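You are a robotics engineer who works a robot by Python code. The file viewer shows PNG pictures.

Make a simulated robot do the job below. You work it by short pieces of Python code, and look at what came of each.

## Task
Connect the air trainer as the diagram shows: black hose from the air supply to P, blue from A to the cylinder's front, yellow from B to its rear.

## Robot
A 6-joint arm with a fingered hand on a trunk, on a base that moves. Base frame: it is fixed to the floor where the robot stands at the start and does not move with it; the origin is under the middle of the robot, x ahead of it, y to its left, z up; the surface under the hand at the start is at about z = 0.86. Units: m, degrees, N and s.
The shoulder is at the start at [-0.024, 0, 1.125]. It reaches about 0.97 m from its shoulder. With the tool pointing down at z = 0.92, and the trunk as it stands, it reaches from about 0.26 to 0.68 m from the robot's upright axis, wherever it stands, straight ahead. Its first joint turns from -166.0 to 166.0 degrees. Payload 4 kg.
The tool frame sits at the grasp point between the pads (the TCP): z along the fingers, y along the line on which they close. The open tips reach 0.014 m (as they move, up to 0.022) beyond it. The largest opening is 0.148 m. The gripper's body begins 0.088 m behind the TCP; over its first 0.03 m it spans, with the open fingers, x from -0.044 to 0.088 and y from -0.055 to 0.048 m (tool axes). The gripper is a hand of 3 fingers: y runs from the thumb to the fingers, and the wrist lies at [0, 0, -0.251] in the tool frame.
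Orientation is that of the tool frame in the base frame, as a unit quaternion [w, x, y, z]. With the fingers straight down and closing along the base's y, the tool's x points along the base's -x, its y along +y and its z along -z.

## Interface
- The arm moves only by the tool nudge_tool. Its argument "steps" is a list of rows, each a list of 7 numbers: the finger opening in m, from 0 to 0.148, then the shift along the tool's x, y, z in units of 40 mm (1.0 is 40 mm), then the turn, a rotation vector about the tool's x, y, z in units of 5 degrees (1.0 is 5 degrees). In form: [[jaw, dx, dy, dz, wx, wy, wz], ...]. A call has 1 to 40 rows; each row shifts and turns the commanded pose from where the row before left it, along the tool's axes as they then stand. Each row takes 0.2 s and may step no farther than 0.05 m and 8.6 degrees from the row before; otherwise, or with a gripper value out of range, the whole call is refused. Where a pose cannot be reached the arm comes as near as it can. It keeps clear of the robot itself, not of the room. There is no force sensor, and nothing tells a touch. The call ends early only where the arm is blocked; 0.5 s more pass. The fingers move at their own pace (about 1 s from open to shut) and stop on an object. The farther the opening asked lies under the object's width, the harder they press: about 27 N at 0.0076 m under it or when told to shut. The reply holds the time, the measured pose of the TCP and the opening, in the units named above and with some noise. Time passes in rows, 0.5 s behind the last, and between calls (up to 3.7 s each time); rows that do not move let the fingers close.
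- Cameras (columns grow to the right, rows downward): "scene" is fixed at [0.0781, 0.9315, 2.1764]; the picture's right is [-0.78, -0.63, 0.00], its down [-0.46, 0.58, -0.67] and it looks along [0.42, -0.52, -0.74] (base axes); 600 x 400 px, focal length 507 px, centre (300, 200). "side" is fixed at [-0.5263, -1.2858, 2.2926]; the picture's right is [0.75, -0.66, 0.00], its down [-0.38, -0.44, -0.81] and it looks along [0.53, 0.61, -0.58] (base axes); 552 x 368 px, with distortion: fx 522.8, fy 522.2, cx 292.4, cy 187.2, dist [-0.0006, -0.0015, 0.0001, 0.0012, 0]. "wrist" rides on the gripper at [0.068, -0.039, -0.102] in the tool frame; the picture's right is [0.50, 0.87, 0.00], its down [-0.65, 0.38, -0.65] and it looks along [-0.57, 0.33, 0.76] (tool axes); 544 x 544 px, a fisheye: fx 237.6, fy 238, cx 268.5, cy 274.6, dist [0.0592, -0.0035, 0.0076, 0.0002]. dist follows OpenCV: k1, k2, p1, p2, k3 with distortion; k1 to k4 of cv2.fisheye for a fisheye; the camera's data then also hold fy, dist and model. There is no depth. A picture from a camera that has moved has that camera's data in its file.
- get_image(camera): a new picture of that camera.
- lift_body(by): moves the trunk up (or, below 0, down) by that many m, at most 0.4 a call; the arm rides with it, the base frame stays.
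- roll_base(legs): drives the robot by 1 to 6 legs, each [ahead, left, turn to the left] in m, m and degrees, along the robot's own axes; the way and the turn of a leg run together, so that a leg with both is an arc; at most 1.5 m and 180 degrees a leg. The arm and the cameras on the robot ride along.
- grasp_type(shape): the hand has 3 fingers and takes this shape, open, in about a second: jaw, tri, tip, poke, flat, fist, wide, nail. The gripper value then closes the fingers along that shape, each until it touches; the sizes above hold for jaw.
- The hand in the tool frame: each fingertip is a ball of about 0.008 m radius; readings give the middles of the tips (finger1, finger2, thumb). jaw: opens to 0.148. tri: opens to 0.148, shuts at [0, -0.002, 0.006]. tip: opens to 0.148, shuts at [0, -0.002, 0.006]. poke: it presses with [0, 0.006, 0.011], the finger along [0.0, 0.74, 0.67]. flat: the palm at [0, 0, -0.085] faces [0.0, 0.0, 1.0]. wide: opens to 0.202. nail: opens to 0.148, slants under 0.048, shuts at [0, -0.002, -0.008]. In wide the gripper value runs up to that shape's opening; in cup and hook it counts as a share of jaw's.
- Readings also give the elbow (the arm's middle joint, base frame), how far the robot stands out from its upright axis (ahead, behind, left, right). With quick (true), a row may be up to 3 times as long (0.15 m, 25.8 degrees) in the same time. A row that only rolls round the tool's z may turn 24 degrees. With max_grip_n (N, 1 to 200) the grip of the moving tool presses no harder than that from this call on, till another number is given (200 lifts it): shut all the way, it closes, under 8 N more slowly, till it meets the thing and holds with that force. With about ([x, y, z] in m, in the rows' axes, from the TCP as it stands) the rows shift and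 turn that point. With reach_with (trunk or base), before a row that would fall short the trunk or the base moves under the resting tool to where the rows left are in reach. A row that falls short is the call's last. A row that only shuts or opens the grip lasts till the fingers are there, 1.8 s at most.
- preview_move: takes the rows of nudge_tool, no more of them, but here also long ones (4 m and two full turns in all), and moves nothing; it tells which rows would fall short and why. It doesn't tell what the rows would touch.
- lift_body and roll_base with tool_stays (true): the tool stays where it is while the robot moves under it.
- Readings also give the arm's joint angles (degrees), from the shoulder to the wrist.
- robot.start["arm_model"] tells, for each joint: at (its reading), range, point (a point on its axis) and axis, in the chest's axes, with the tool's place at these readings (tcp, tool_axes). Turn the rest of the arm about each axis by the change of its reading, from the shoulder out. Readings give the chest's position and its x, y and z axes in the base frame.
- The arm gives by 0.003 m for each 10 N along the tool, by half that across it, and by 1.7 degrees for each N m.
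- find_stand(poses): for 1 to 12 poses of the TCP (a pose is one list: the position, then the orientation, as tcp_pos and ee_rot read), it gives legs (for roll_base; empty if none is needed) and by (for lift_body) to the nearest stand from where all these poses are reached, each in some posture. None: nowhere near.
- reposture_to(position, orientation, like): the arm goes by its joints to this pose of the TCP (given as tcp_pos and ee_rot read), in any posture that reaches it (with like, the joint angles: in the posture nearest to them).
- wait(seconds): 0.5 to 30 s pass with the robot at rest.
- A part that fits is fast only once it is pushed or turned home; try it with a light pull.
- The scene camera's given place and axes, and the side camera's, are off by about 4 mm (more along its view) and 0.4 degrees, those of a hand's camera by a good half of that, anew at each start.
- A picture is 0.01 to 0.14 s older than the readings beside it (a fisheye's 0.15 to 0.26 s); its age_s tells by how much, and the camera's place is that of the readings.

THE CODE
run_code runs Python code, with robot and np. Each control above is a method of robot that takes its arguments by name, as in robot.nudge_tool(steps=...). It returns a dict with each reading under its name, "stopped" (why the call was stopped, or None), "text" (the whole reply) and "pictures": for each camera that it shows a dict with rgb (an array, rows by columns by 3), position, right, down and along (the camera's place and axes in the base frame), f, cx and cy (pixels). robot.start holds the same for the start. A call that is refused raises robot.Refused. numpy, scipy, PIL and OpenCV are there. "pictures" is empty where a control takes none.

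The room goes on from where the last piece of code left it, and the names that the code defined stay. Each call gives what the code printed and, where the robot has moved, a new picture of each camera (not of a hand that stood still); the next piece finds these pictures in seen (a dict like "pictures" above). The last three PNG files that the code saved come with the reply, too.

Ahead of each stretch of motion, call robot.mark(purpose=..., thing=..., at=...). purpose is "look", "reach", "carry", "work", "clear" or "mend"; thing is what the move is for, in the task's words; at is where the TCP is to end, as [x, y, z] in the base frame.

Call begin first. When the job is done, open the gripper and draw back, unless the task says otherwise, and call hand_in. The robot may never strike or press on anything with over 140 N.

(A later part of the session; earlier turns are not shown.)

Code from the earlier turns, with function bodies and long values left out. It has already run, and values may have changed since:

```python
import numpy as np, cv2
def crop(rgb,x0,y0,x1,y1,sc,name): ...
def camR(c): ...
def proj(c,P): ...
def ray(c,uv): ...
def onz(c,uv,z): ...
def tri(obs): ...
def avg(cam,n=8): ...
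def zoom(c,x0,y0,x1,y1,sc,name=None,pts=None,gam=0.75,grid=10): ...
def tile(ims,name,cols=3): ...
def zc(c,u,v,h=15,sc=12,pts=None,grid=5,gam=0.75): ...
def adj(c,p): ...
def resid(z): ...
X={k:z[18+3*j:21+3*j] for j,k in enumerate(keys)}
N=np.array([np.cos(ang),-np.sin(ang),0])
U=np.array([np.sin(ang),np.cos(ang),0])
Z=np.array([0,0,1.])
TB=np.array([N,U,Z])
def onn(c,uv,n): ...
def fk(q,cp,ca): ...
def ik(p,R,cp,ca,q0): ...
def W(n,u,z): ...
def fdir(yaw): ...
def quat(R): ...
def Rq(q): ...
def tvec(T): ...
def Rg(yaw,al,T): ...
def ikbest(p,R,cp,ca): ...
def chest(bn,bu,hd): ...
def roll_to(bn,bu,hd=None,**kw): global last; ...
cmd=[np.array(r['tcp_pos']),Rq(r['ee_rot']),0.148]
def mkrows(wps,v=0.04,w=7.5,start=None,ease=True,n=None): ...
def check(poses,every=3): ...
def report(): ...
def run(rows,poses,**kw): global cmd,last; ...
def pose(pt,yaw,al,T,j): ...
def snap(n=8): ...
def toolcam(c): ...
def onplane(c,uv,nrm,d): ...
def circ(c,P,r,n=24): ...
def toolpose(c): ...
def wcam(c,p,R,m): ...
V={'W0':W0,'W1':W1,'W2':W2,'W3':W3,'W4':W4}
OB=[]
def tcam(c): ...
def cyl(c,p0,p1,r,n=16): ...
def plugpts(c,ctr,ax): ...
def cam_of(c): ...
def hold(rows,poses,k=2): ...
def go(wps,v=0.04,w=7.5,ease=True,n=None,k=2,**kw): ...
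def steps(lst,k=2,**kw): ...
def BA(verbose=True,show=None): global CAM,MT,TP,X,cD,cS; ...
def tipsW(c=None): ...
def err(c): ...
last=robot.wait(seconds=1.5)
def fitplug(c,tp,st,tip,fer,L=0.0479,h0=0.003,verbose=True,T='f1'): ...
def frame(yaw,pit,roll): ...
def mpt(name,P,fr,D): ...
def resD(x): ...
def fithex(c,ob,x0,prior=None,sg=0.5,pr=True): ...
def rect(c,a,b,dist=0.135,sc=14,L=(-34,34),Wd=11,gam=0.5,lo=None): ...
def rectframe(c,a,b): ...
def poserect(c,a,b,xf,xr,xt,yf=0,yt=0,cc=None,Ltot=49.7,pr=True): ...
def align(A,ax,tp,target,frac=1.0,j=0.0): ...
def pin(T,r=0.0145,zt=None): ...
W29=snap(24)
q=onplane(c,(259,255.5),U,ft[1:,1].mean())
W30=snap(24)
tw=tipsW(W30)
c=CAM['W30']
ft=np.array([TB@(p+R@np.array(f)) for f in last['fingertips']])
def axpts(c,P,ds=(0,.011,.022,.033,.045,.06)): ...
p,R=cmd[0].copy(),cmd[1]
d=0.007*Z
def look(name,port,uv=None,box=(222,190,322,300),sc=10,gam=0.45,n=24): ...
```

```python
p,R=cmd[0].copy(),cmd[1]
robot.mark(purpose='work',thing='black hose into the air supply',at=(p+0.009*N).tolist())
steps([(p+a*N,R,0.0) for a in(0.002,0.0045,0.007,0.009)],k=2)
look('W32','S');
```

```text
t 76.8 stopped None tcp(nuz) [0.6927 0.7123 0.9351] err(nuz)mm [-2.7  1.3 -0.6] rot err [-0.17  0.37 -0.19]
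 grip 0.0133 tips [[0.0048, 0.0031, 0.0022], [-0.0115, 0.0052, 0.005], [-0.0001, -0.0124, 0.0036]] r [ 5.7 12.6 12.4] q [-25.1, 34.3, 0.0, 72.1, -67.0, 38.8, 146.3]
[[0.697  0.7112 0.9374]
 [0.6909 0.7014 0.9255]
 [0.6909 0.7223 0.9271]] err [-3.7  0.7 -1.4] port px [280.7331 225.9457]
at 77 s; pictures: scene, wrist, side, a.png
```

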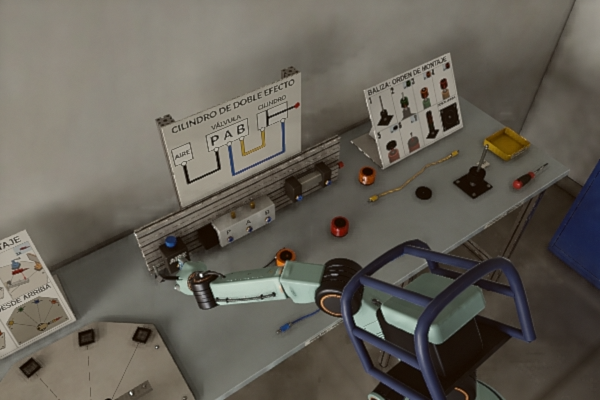

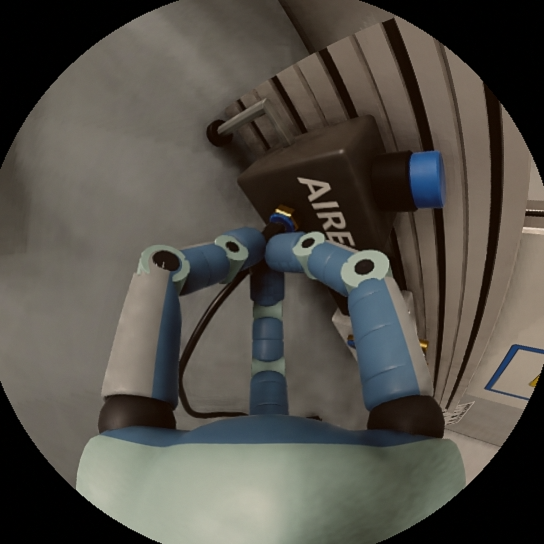

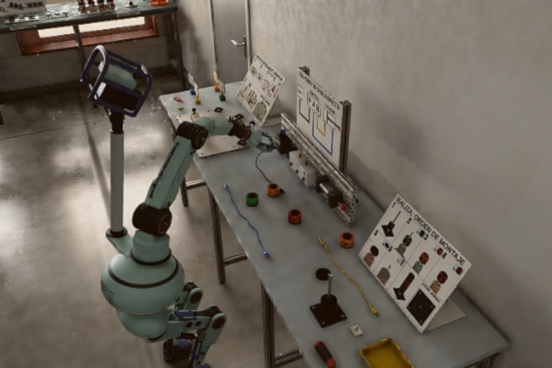

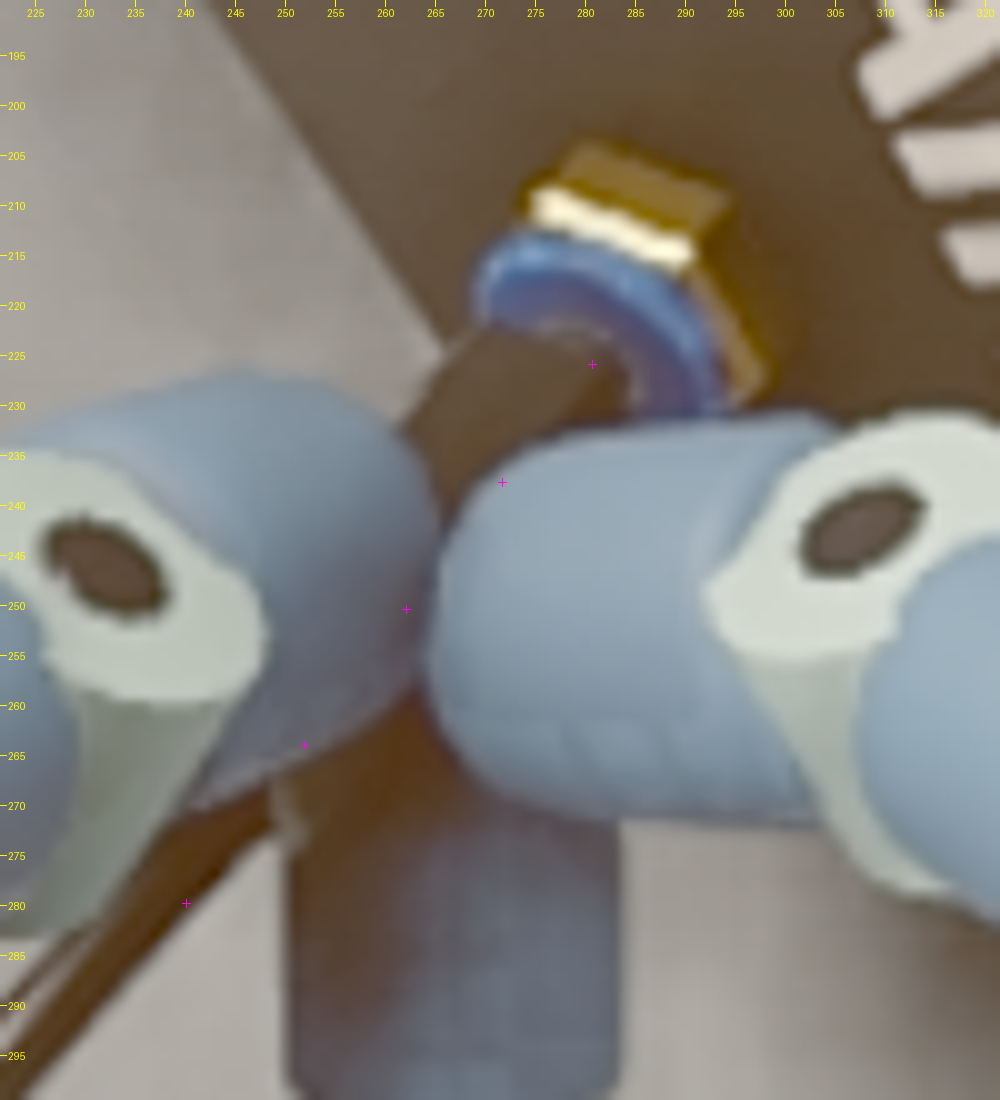

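```python
p,R=cmd[0].copy(),cmd[1]
robot.mark(purpose='work',thing='black hose into the air supply',at=(p+0.004*N).tolist())
steps([(p+a*N,R,0.0) for a in(0.001,0.0025,0.004)],k=2,max_grip_n=12)
look('W33','S');
```

```text
t 77.9 stopped None tcp(nuz) [0.6954 0.7114 0.9351] err(nuz)mm [-4.   0.4 -0.6] rot err [-0.17  0.37 -0.19]
 grip 0.0145 tips [[0.0048, 0.0031, 0.0022], [-0.0115, 0.0052, 0.005], [-0.0001, -0.0124, 0.0036]] r [ 5.7 12.6 12.4] q [-24.9, 34.6, 0.0, 71.6, -66.6, 38.7, 145.7]
[[0.7    0.7109 0.9375]
 [0.6939 0.701  0.9255]
 [0.6939 0.722  0.9272]] err [-4.7  0.3 -1.3] port px [278.033  228.7513]
at 78 s; pictures: scene, wrist, side, a.png
```

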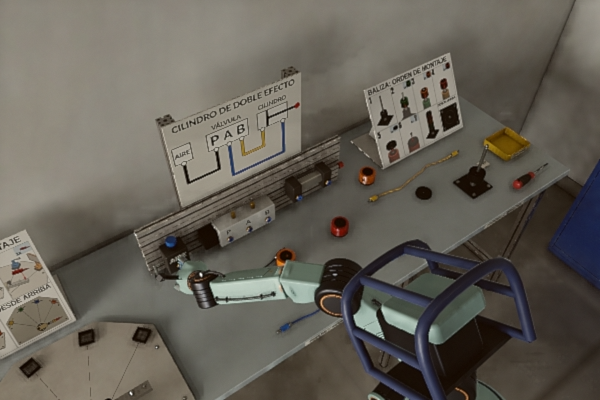

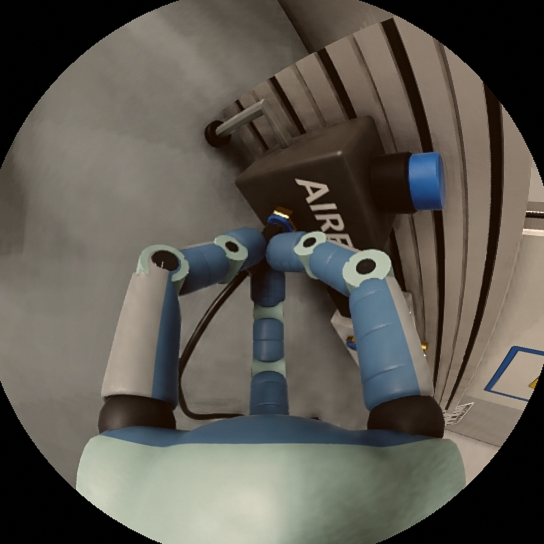

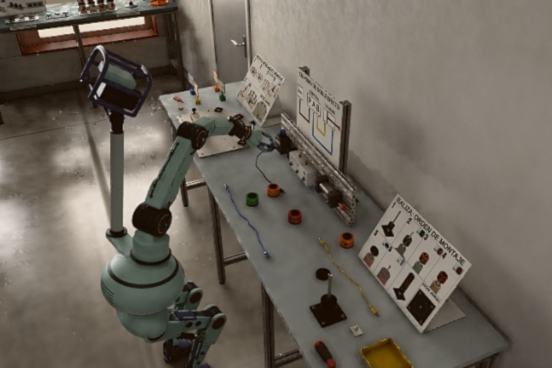

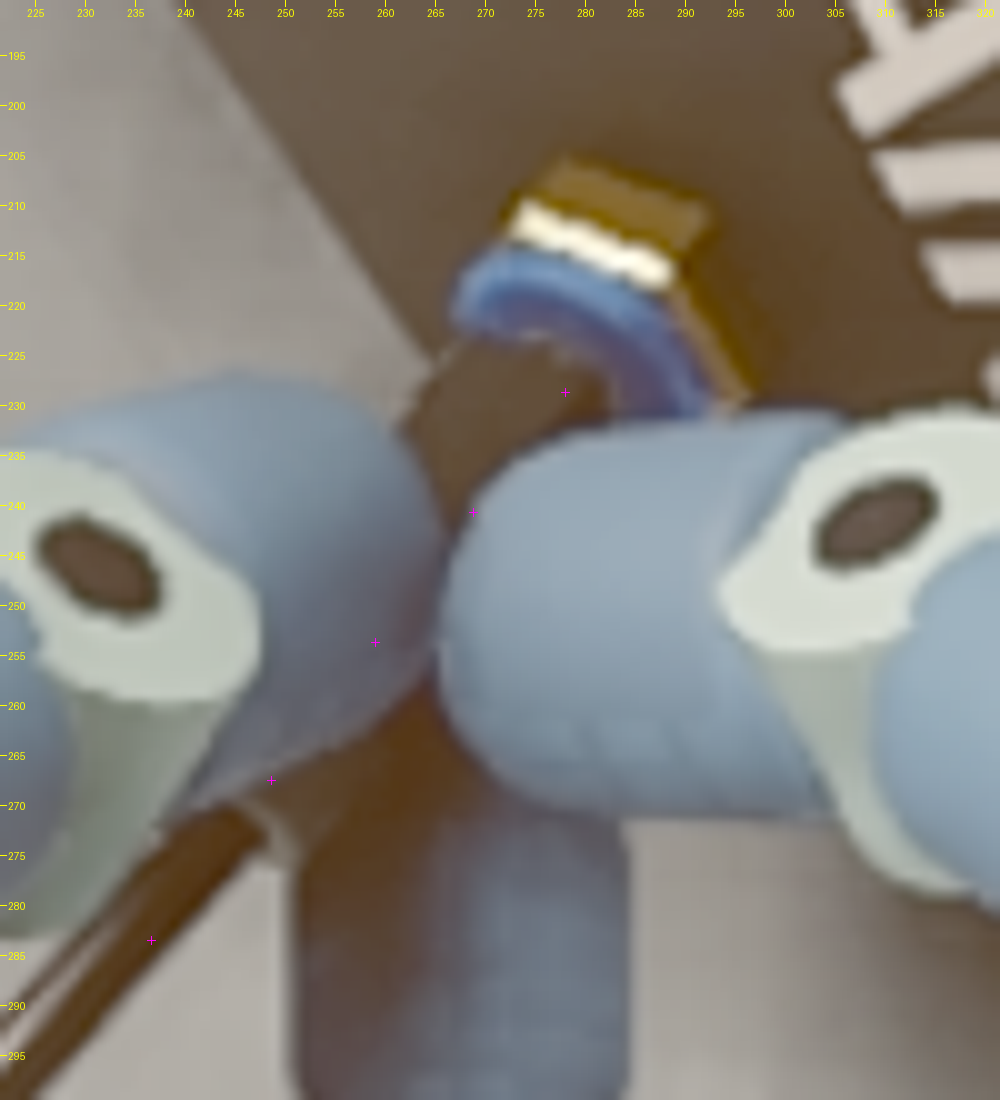

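```python
p,R=cmd[0].copy(),cmd[1]
robot.mark(purpose='work',thing='black hose into the air supply',at=(p-0.009*N).tolist())
steps([(p-a*N,R,0.0) for a in(0.003,0.006,0.008,0.009)],k=2)
look('W34','S');
```

```text
t 79.4 stopped None tcp(nuz) [0.6906 0.7118 0.9342] err(nuz)mm [ 0.2  0.8 -1.5] rot err [-0.05  0.12 -0.24]
 grip 0.0105 tips [[0.0054, 0.0029, 0.0038], [-0.0095, 0.0067, 0.0045], [-0.0002, -0.0121, 0.0036]] r [ 6.1 11.6 12.1] q [-25.2, 34.0, 0.0, 73.0, -68.1, 38.7, 147.5]
[[0.6969 0.7113 0.9362]
 [0.6904 0.7006 0.9271]
 [0.6893 0.7216 0.9266]] err [-0.3  0.2 -1.9] port px [282.146  223.8693]
at 79 s; pictures: scene, wrist, side, a.png
```

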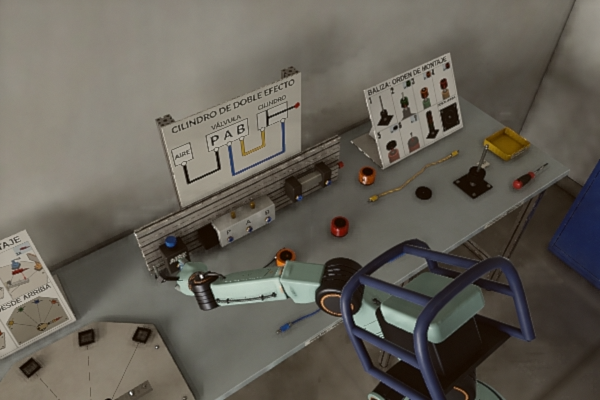

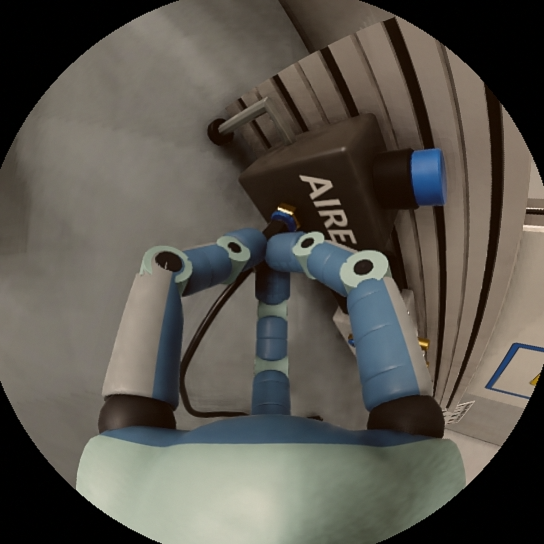

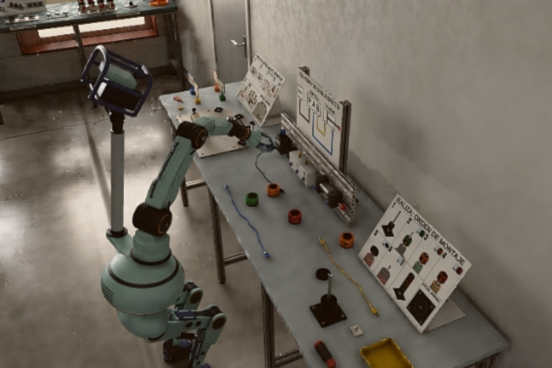

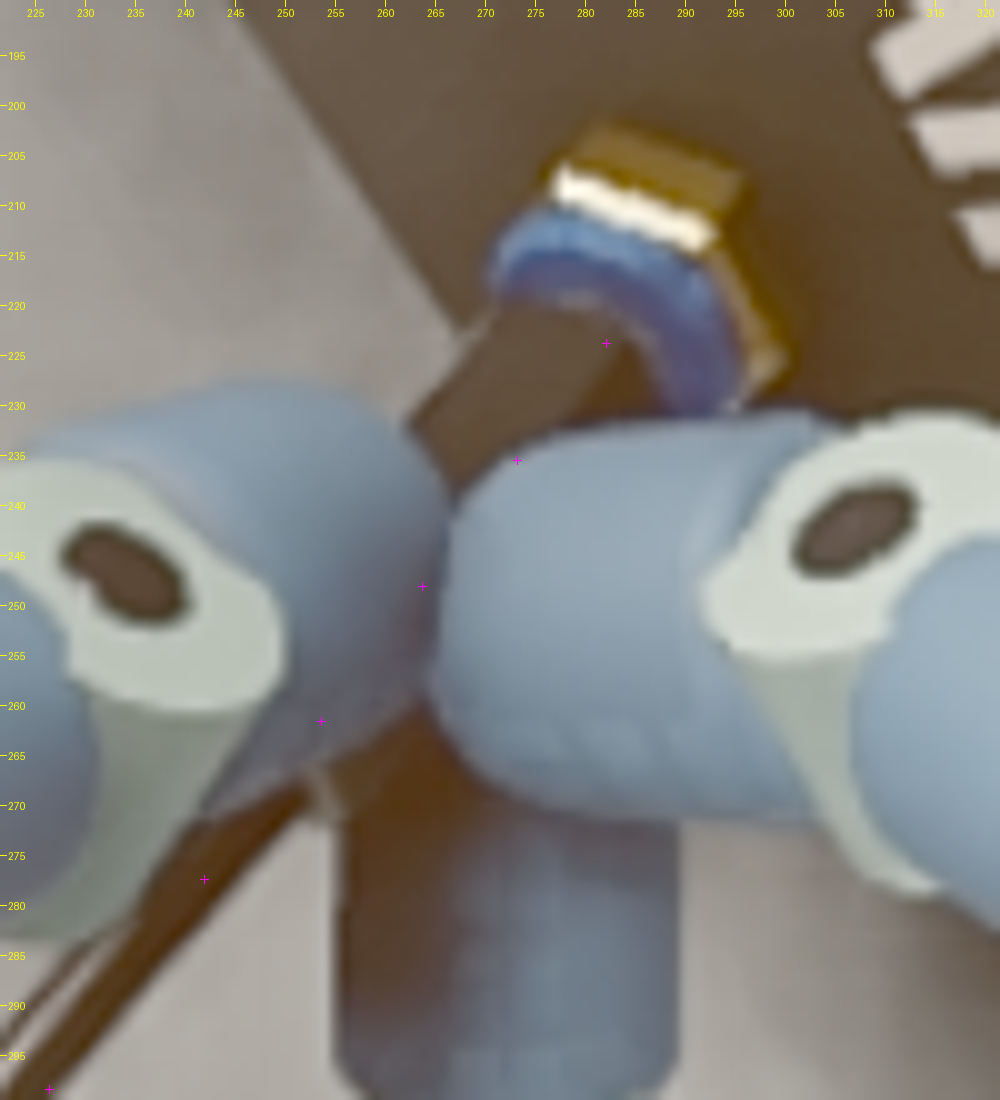

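```python
p,R=cmd[0].copy(),cmd[1]
robot.mark(purpose='work',thing='black hose into the air supply',at=(p-0.003*N).tolist())
steps([(p-a*N,R,0.0) for a in(0.0015,0.003)],k=2)
look('W35','S');
```

```text
t 80.7 stopped None tcp(nuz) [0.6877 0.7117 0.9353] err(nuz)mm [ 0.3  0.8 -0.4] rot err [-0.28  0.19 -0.1 ]
 grip 0.0034 tips [[0.0066, 0.0026, 0.0049], [-0.0092, 0.0056, 0.0053], [-0.0004, -0.0088, 0.0064]] r [ 7.1 10.8  8.8] q [-25.5, 33.6, 0.0, 73.6, -68.4, 38.8, 148.0]
[[0.6957 0.713  0.9371]
 [0.6883 0.7026 0.9273]
 [0.6897 0.7194 0.9269]] err [ 0.1  1.1 -1. ] port px [283.8088 222.301 ]
at 81 s; pictures: scene, wrist, side, a.png
```

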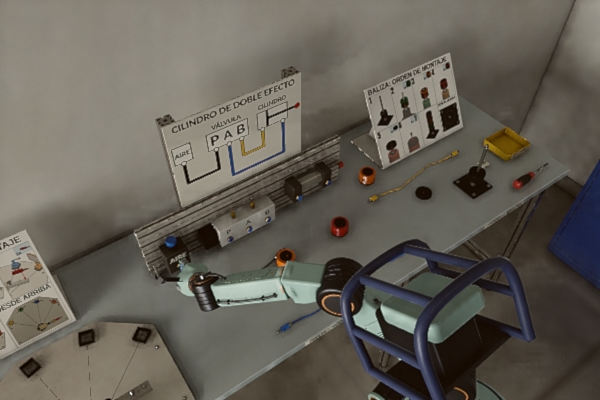

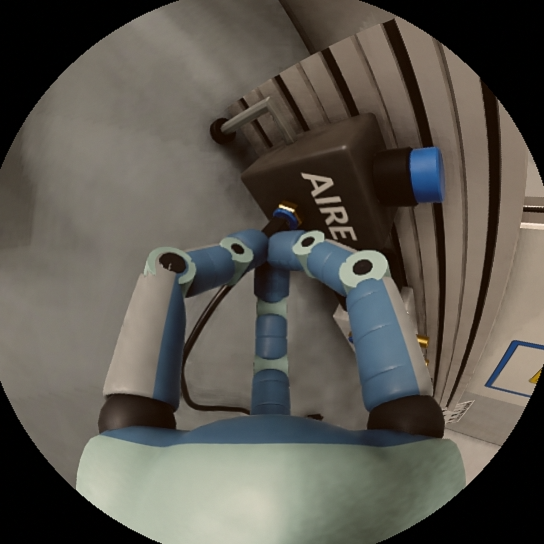

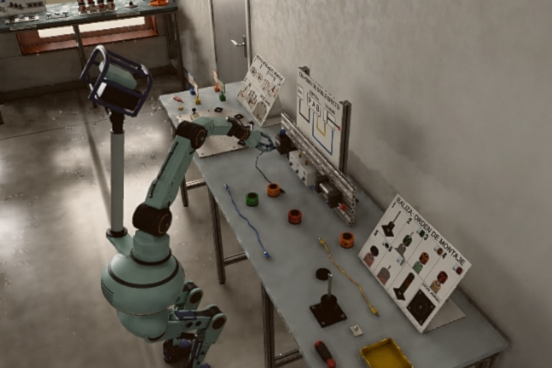

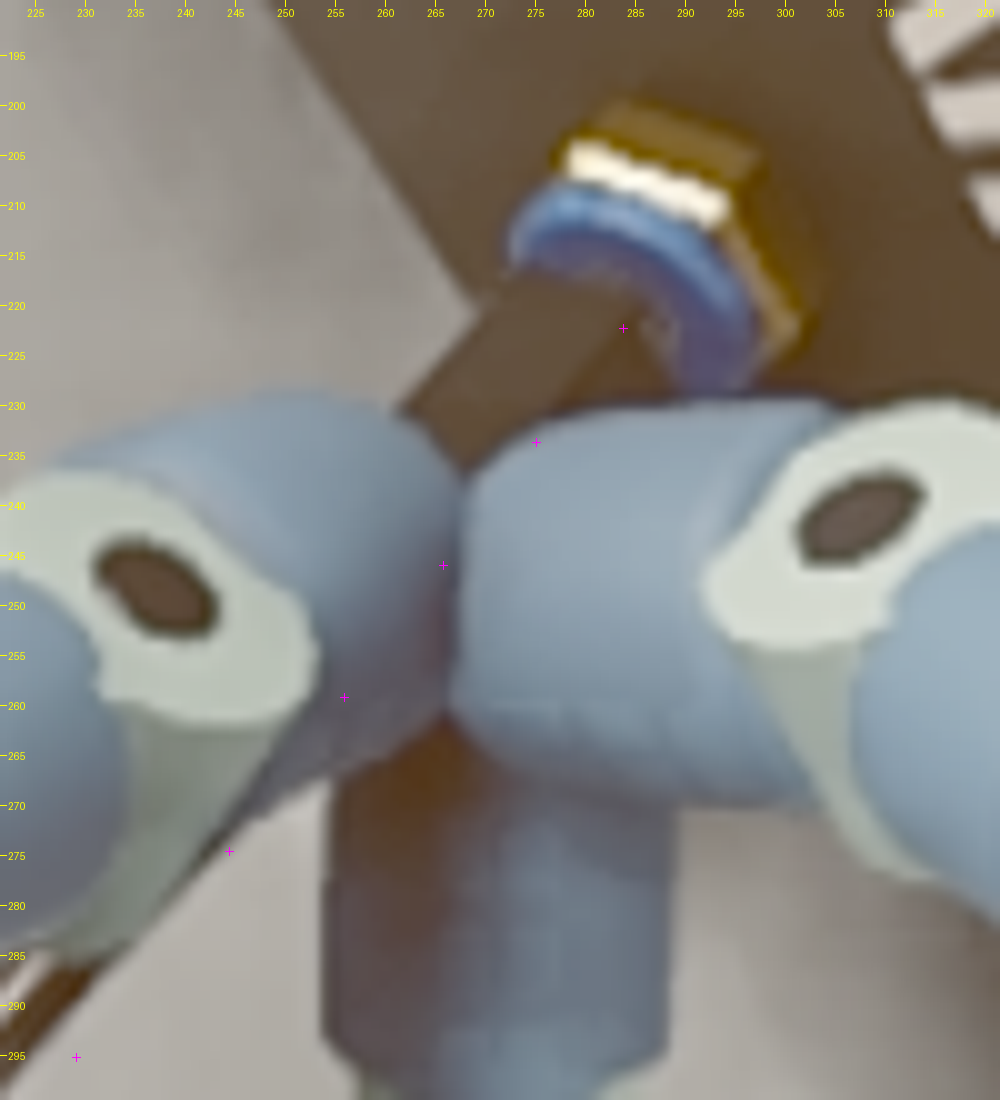

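```python
p,R=cmd[0].copy(),cmd[1]
robot.mark(purpose='clear',thing='black hose',at=(p+0.002*Z).tolist())
steps([(p+0.001*Z,R,0.02),(p+0.002*Z,R,0.036)],k=2)
look('W36','S',box=(212,190,322,305),sc=9);
```

```text
t 81.7 stopped None tcp(nuz) [0.6873 0.711  0.935 ] err(nuz)mm [-0.1  0.  -2.7] rot err [-0.1   0.13 -0.14]
 grip 0.0348 tips [[0.0235, 0.0135, 0.006], [-0.0213, 0.0132, 0.0057], [0.0004, -0.0259, 0.006]] r [27.1 25.1 25.9] q [-25.4, 33.5, 0.0, 73.5, -68.2, 38.8, 147.7]
[[0.7087 0.7105 0.9529]
 [0.684  0.6888 0.9225]
 [0.6847 0.7335 0.9216]] err [-0.1 -0.1 -2.4] port px [282.3743 220.7167]
at 82 s; pictures: scene, wrist, side, a.png
```

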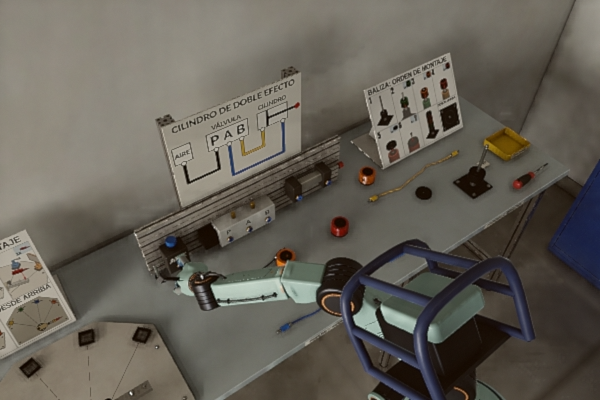

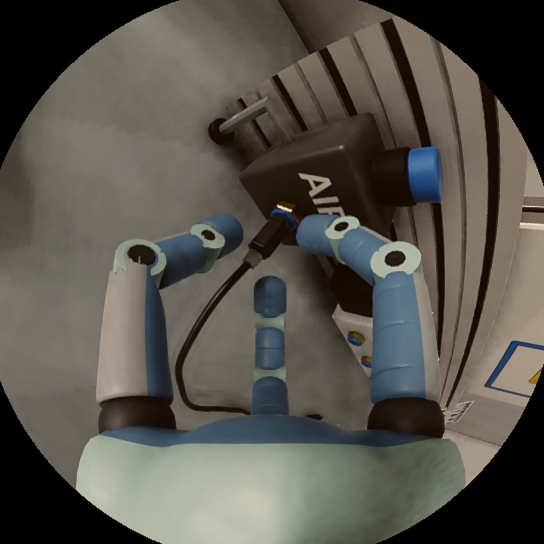

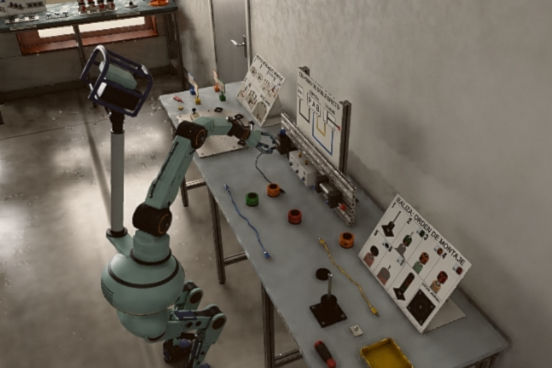

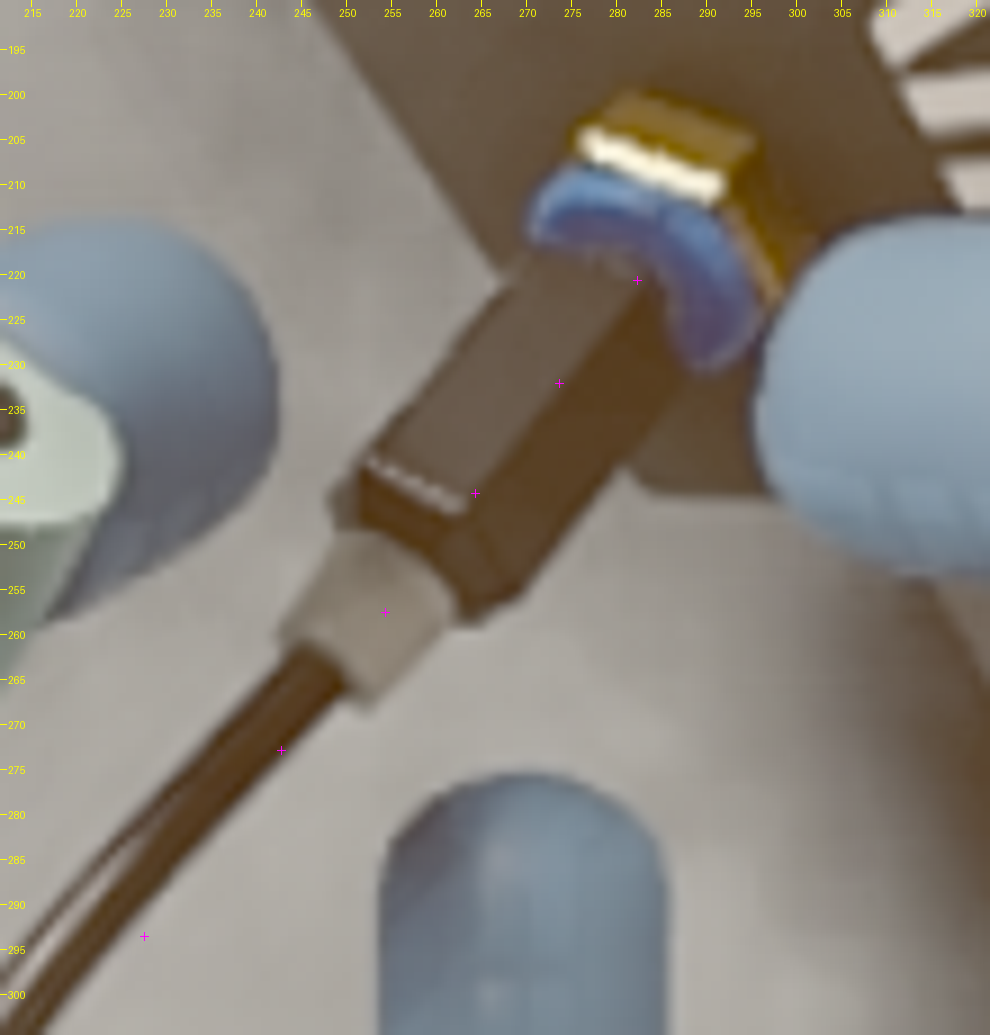

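```python
e=err(W36)
tgt=pose(W(0.6962,0.7104,0.9148)-e,-1,52,'f1',0.028)
robot.mark(purpose='work',thing='black hose into the air supply',at=tgt[0].tolist())
rows,poses=mkrows([tgt],v=0.005,w=3); rows.append([0.0,0,0,0,0,0,0]); poses.append((tgt[0],tgt[1],0.0))
run(*hold(rows,poses,3),max_grip_n=14)
look('W37','S',box=(212,190,322,305),sc=9);
```

```text
t 84.5 stopped None tcp(nuz) [0.6976 0.7109 0.9248] err(nuz)mm [ 0.7  0.4 -1.2] rot err [-0.16 -0.06 -0.15]
 grip 0.0129 tips [[0.0137, 0.0082, 0.0064], [-0.0108, 0.0076, 0.0056], [0.0003, -0.0132, 0.0045]] r [16.  13.2 13.2] q [-24.6, 35.3, 0.0, 72.0, -68.7, 38.0, 147.9]
[[0.7125 0.7097 0.9335]
 [0.6985 0.6982 0.9171]
 [0.6976 0.7218 0.9171]] err [ 0.8 -0.3 -1.2] port px [285.6432 230.413 ]
at 84 s; pictures: scene, wrist, side, a.png
```

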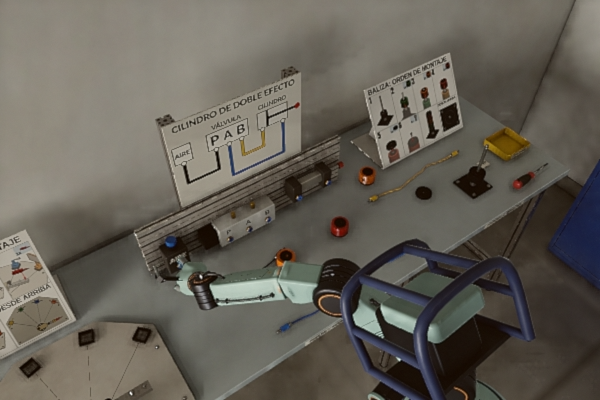

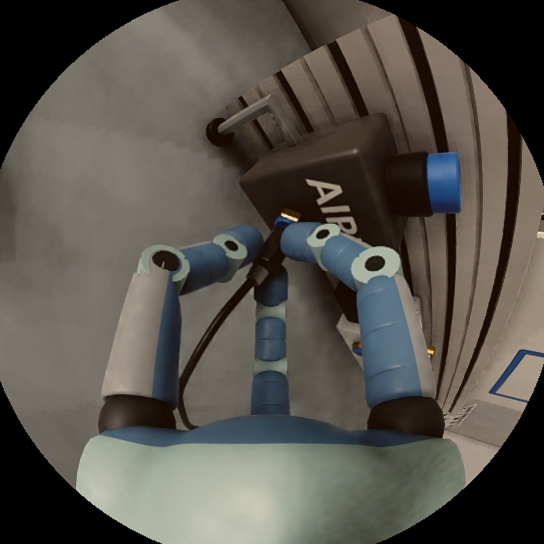

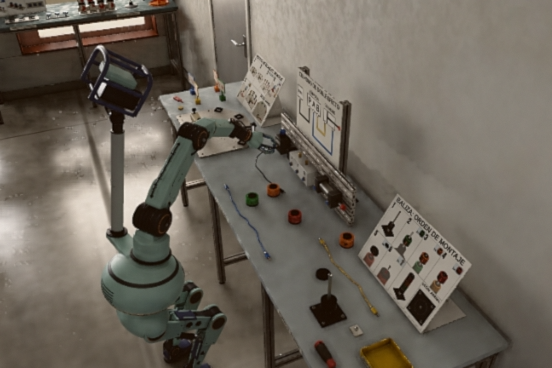

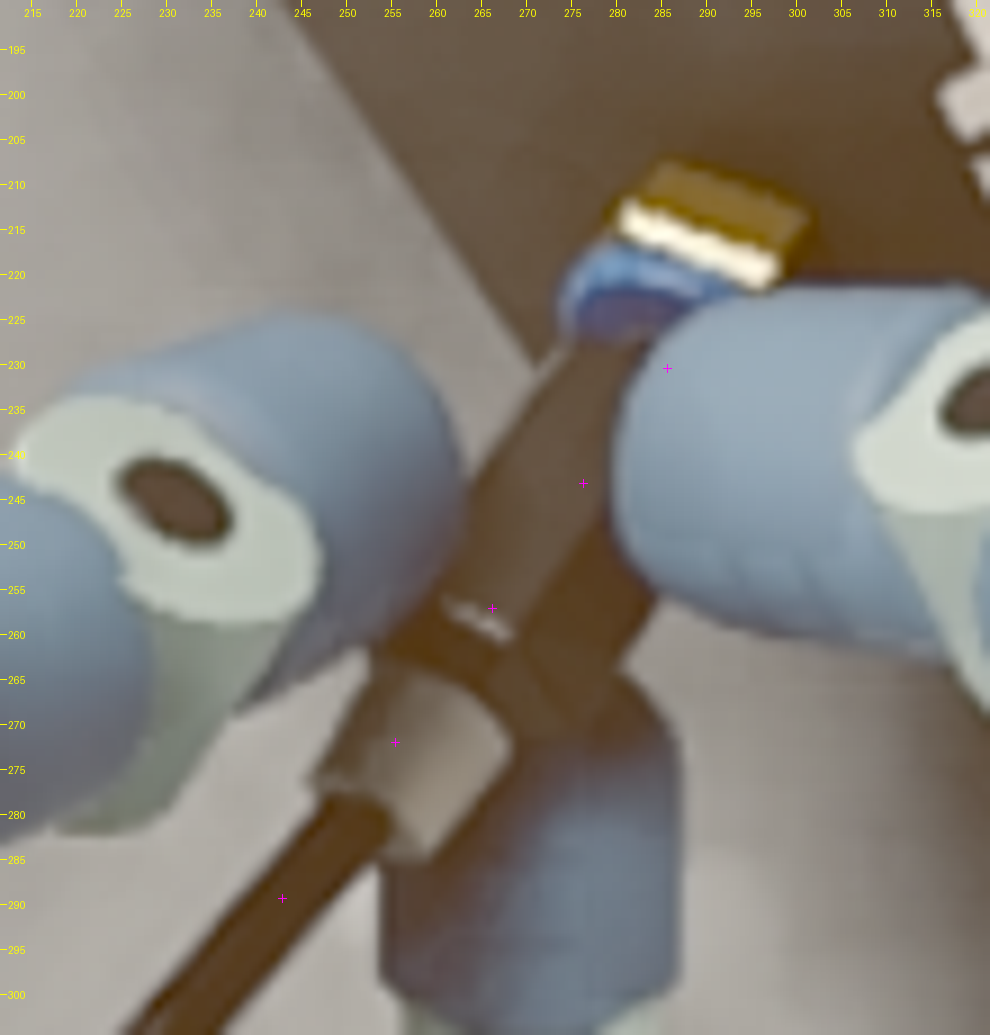

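```python
p,R=cmd[0].copy(),cmd[1]
robot.mark(purpose='work',thing='black hose into the air supply',at=(p+0.007*N-0.0015*Z).tolist())
steps([(p+a*N-0.0015*Z,R,0.0) for a in(0.001,0.003,0.005,0.007)],k=2)
look('W38','S',box=(212,190,322,305),sc=9);
```

```text
t 85.8 stopped None tcp(nuz) [0.6987 0.7121 0.9252] err(nuz)mm [-5.2  1.6  0.7] rot err [-0.21 -0.05 -0.05]
 grip 0.0128 tips [[0.0116, 0.0063, 0.0055], [-0.0113, 0.0056, 0.0053], [0.0003, -0.0132, 0.0045]] r [13.2 12.6 13.2] q [-24.5, 35.9, 0.0, 71.0, -68.0, 38.1, 147.0]
[[0.7112 0.7114 0.932 ]
 [0.6984 0.7008 0.9162]
 [0.6986 0.7228 0.9171]] err [-5.1  0.8  0.4] port px [285.5488 232.8964]
at 86 s; pictures: scene, wrist, side, a.png
```

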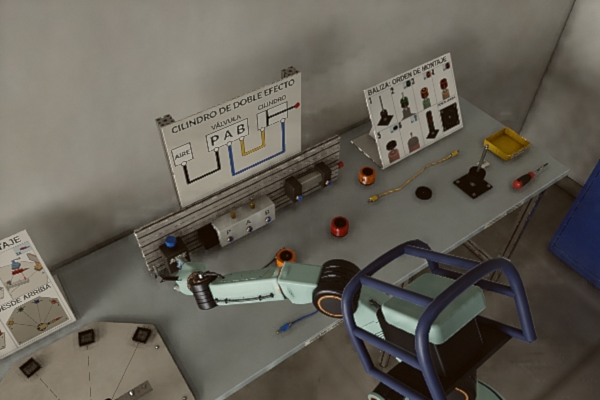

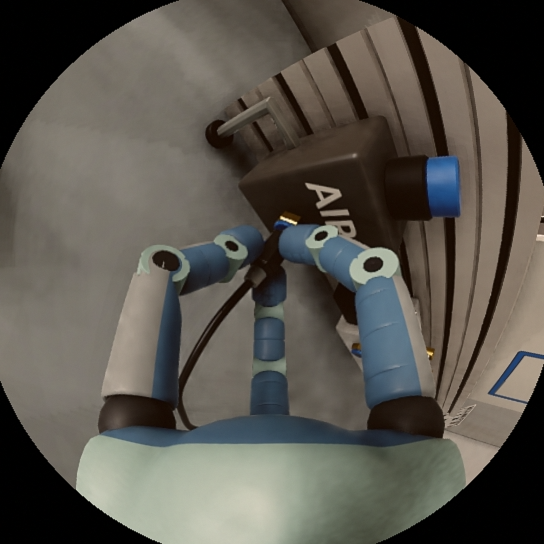

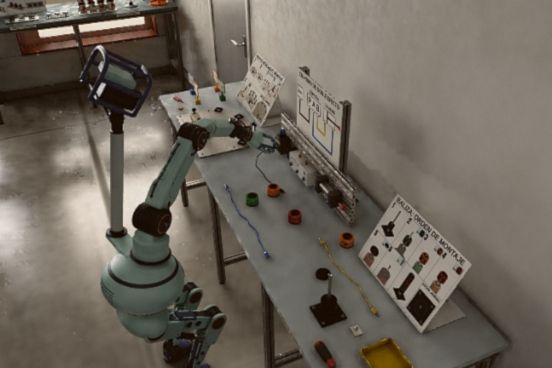

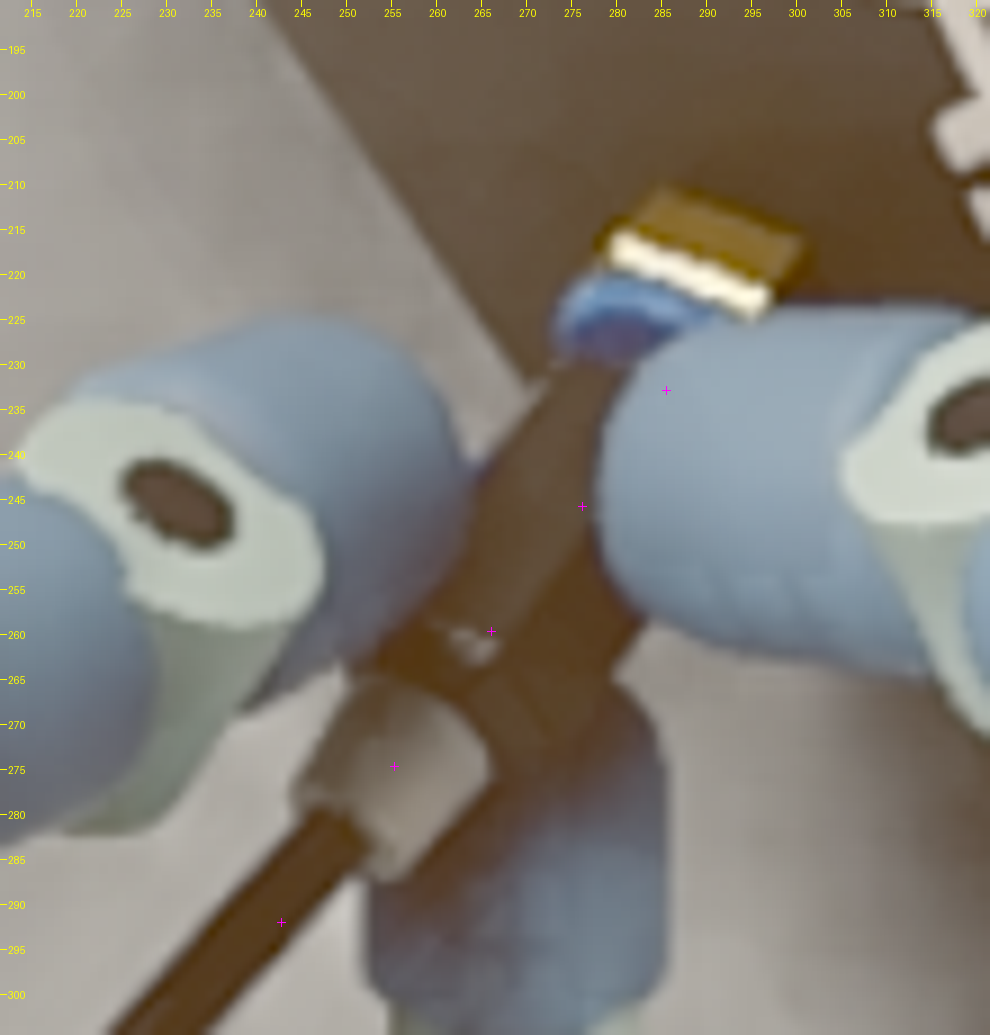

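```python
p,R=cmd[0].copy(),cmd[1]
robot.mark(purpose='work',thing='black hose into the air supply',at=(p-0.0105*N).tolist())
steps([(p-a*N,R,0.0) for a in(0.004,0.007,0.009,0.0105)],k=2)
look('W39','S',box=(212,190,322,305),sc=9);
```

```text
t 87.1 stopped None tcp(nuz) [0.6945 0.7102 0.9241] err(nuz)mm [ 1.2 -0.3 -0.4] rot err [-0.16 -0.2  -0.28]
 grip 0.0123 tips [[0.0139, 0.007, 0.006], [-0.0112, 0.0067, 0.0054], [0.0003, -0.0132, 0.0045]] r [15.6 13.1 13.2] q [-24.9, 35.1, 0.0, 72.8, -69.8, 38.1, 149.2]
[[0.7086 0.7103 0.9326]
 [0.6945 0.6982 0.9157]
 [0.6943 0.7212 0.9162]] err [ 1.  -0.8 -0.5] port px [288.8471 225.8749]
at 87 s; pictures: scene, wrist, side, a.png
```

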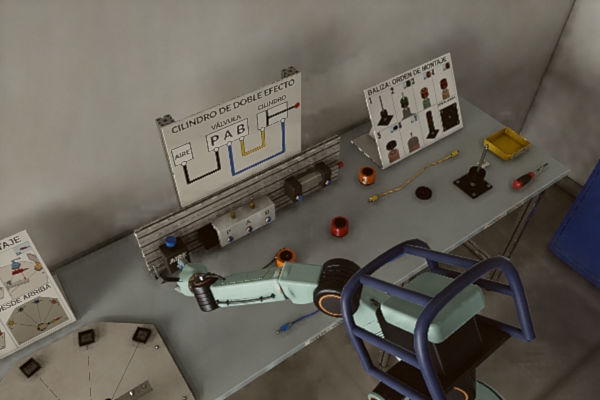

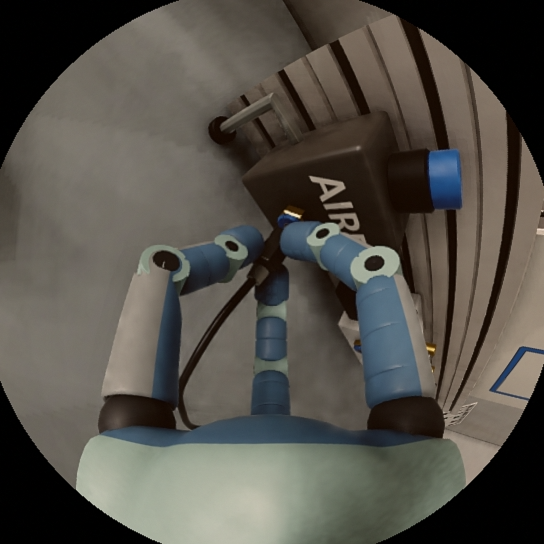

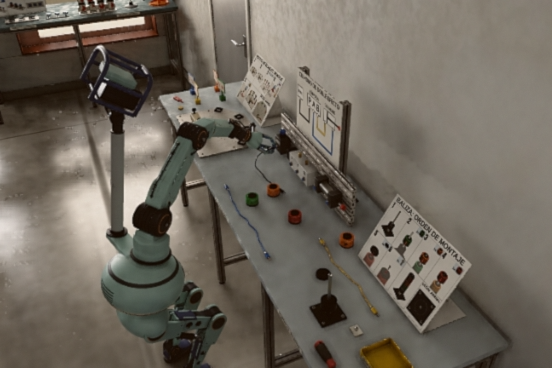

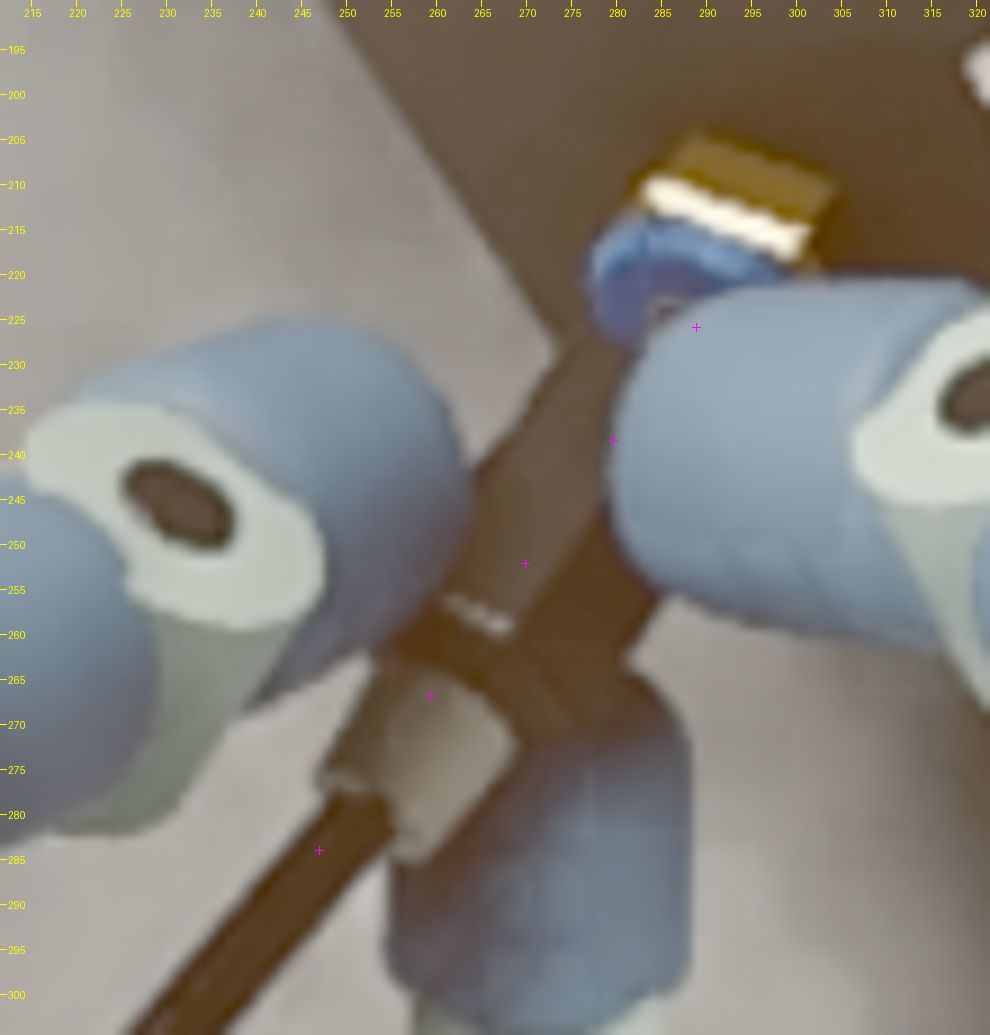

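```python
p,R=cmd[0].copy(),cmd[1]; P_home=p+0.0035*N
robot.mark(purpose='mend',thing='black hose into the air supply',at=(p-0.005*N).tolist())
steps([(p-a*N,R,0.0) for a in(0.0015,0.0035,0.005)],k=2)
look('W40','S',box=(212,190,322,305),sc=9);
```

```text
t 88.6 stopped None tcp(nuz) [0.6888 0.7106 0.9232] err(nuz)mm [ 0.4  0.1 -1.3] rot err [-0.19  0.09 -0.18]
 grip 0.0124 tips [[0.0139, 0.007, 0.006], [-0.0117, 0.0077, 0.0044], [0.0002, -0.0146, 0.0067]] r [15.6 14.  14.6] q [-25.2, 34.4, 0.0, 74.1, -69.9, 38.1, 149.8]
[[0.7035 0.7108 0.9313]
 [0.6885 0.6976 0.9152]
 [0.6903 0.7228 0.913 ]] err [ 0.8 -0.4 -1.7] port px [295.0399 220.8737]
at 89 s; pictures: scene, wrist, side, a.png
```

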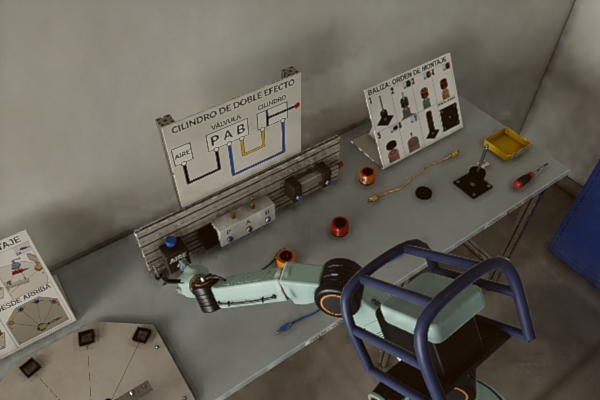

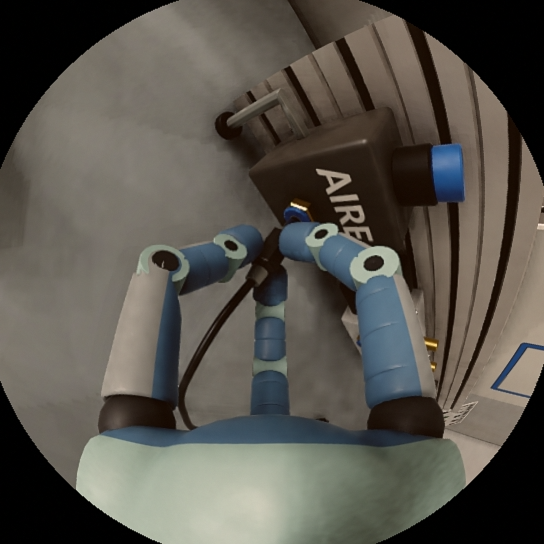

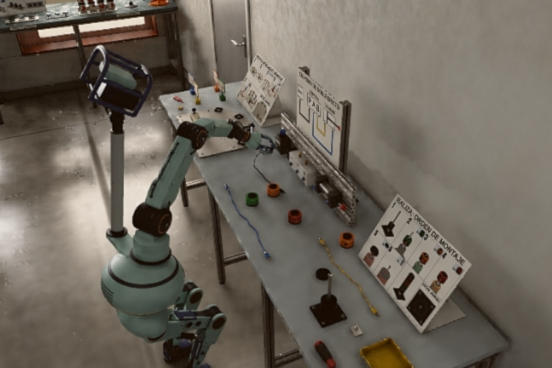

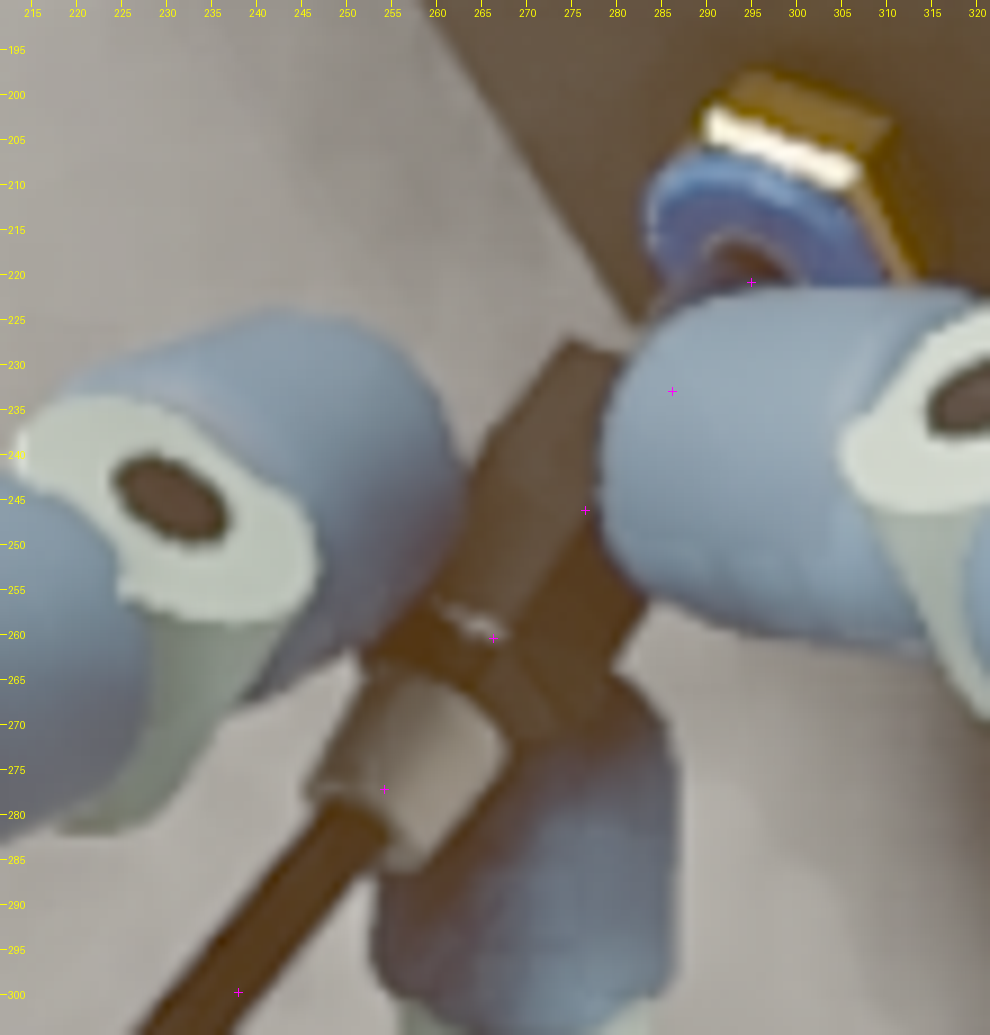

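```python
p,R=cmd[0].copy(),cmd[1]
robot.mark(purpose='mend',thing='black hose into the air supply',at=(p-0.012*N).tolist())
steps([(p-a*N,R,0.0) for a in(0.003,0.007,0.010,0.012)],k=2)
look('W41','S',box=(212,190,322,305),sc=9);
```

```text
t 89.9 stopped None tcp(nuz) [0.6756 0.7119 0.9232] err(nuz)mm [-0.8  1.4 -1.3] rot err [-0.19  0.09 -0.18]
 grip 0.0124 tips [[0.0139, 0.007, 0.006], [-0.0117, 0.0077, 0.0044], [0.0002, -0.0146, 0.0067]] r [15.6 14.  14.6] q [-26.0, 33.1, 0.0, 76.7, -71.5, 38.4, 152.2]
[[0.6905 0.7119 0.9314]
 [0.6756 0.6987 0.9152]
 [0.6773 0.724  0.9131]] err [-0.1  0.8 -1.7] port px [305.2332 209.2447]
at 90 s; pictures: scene, wrist, side, a.png
```

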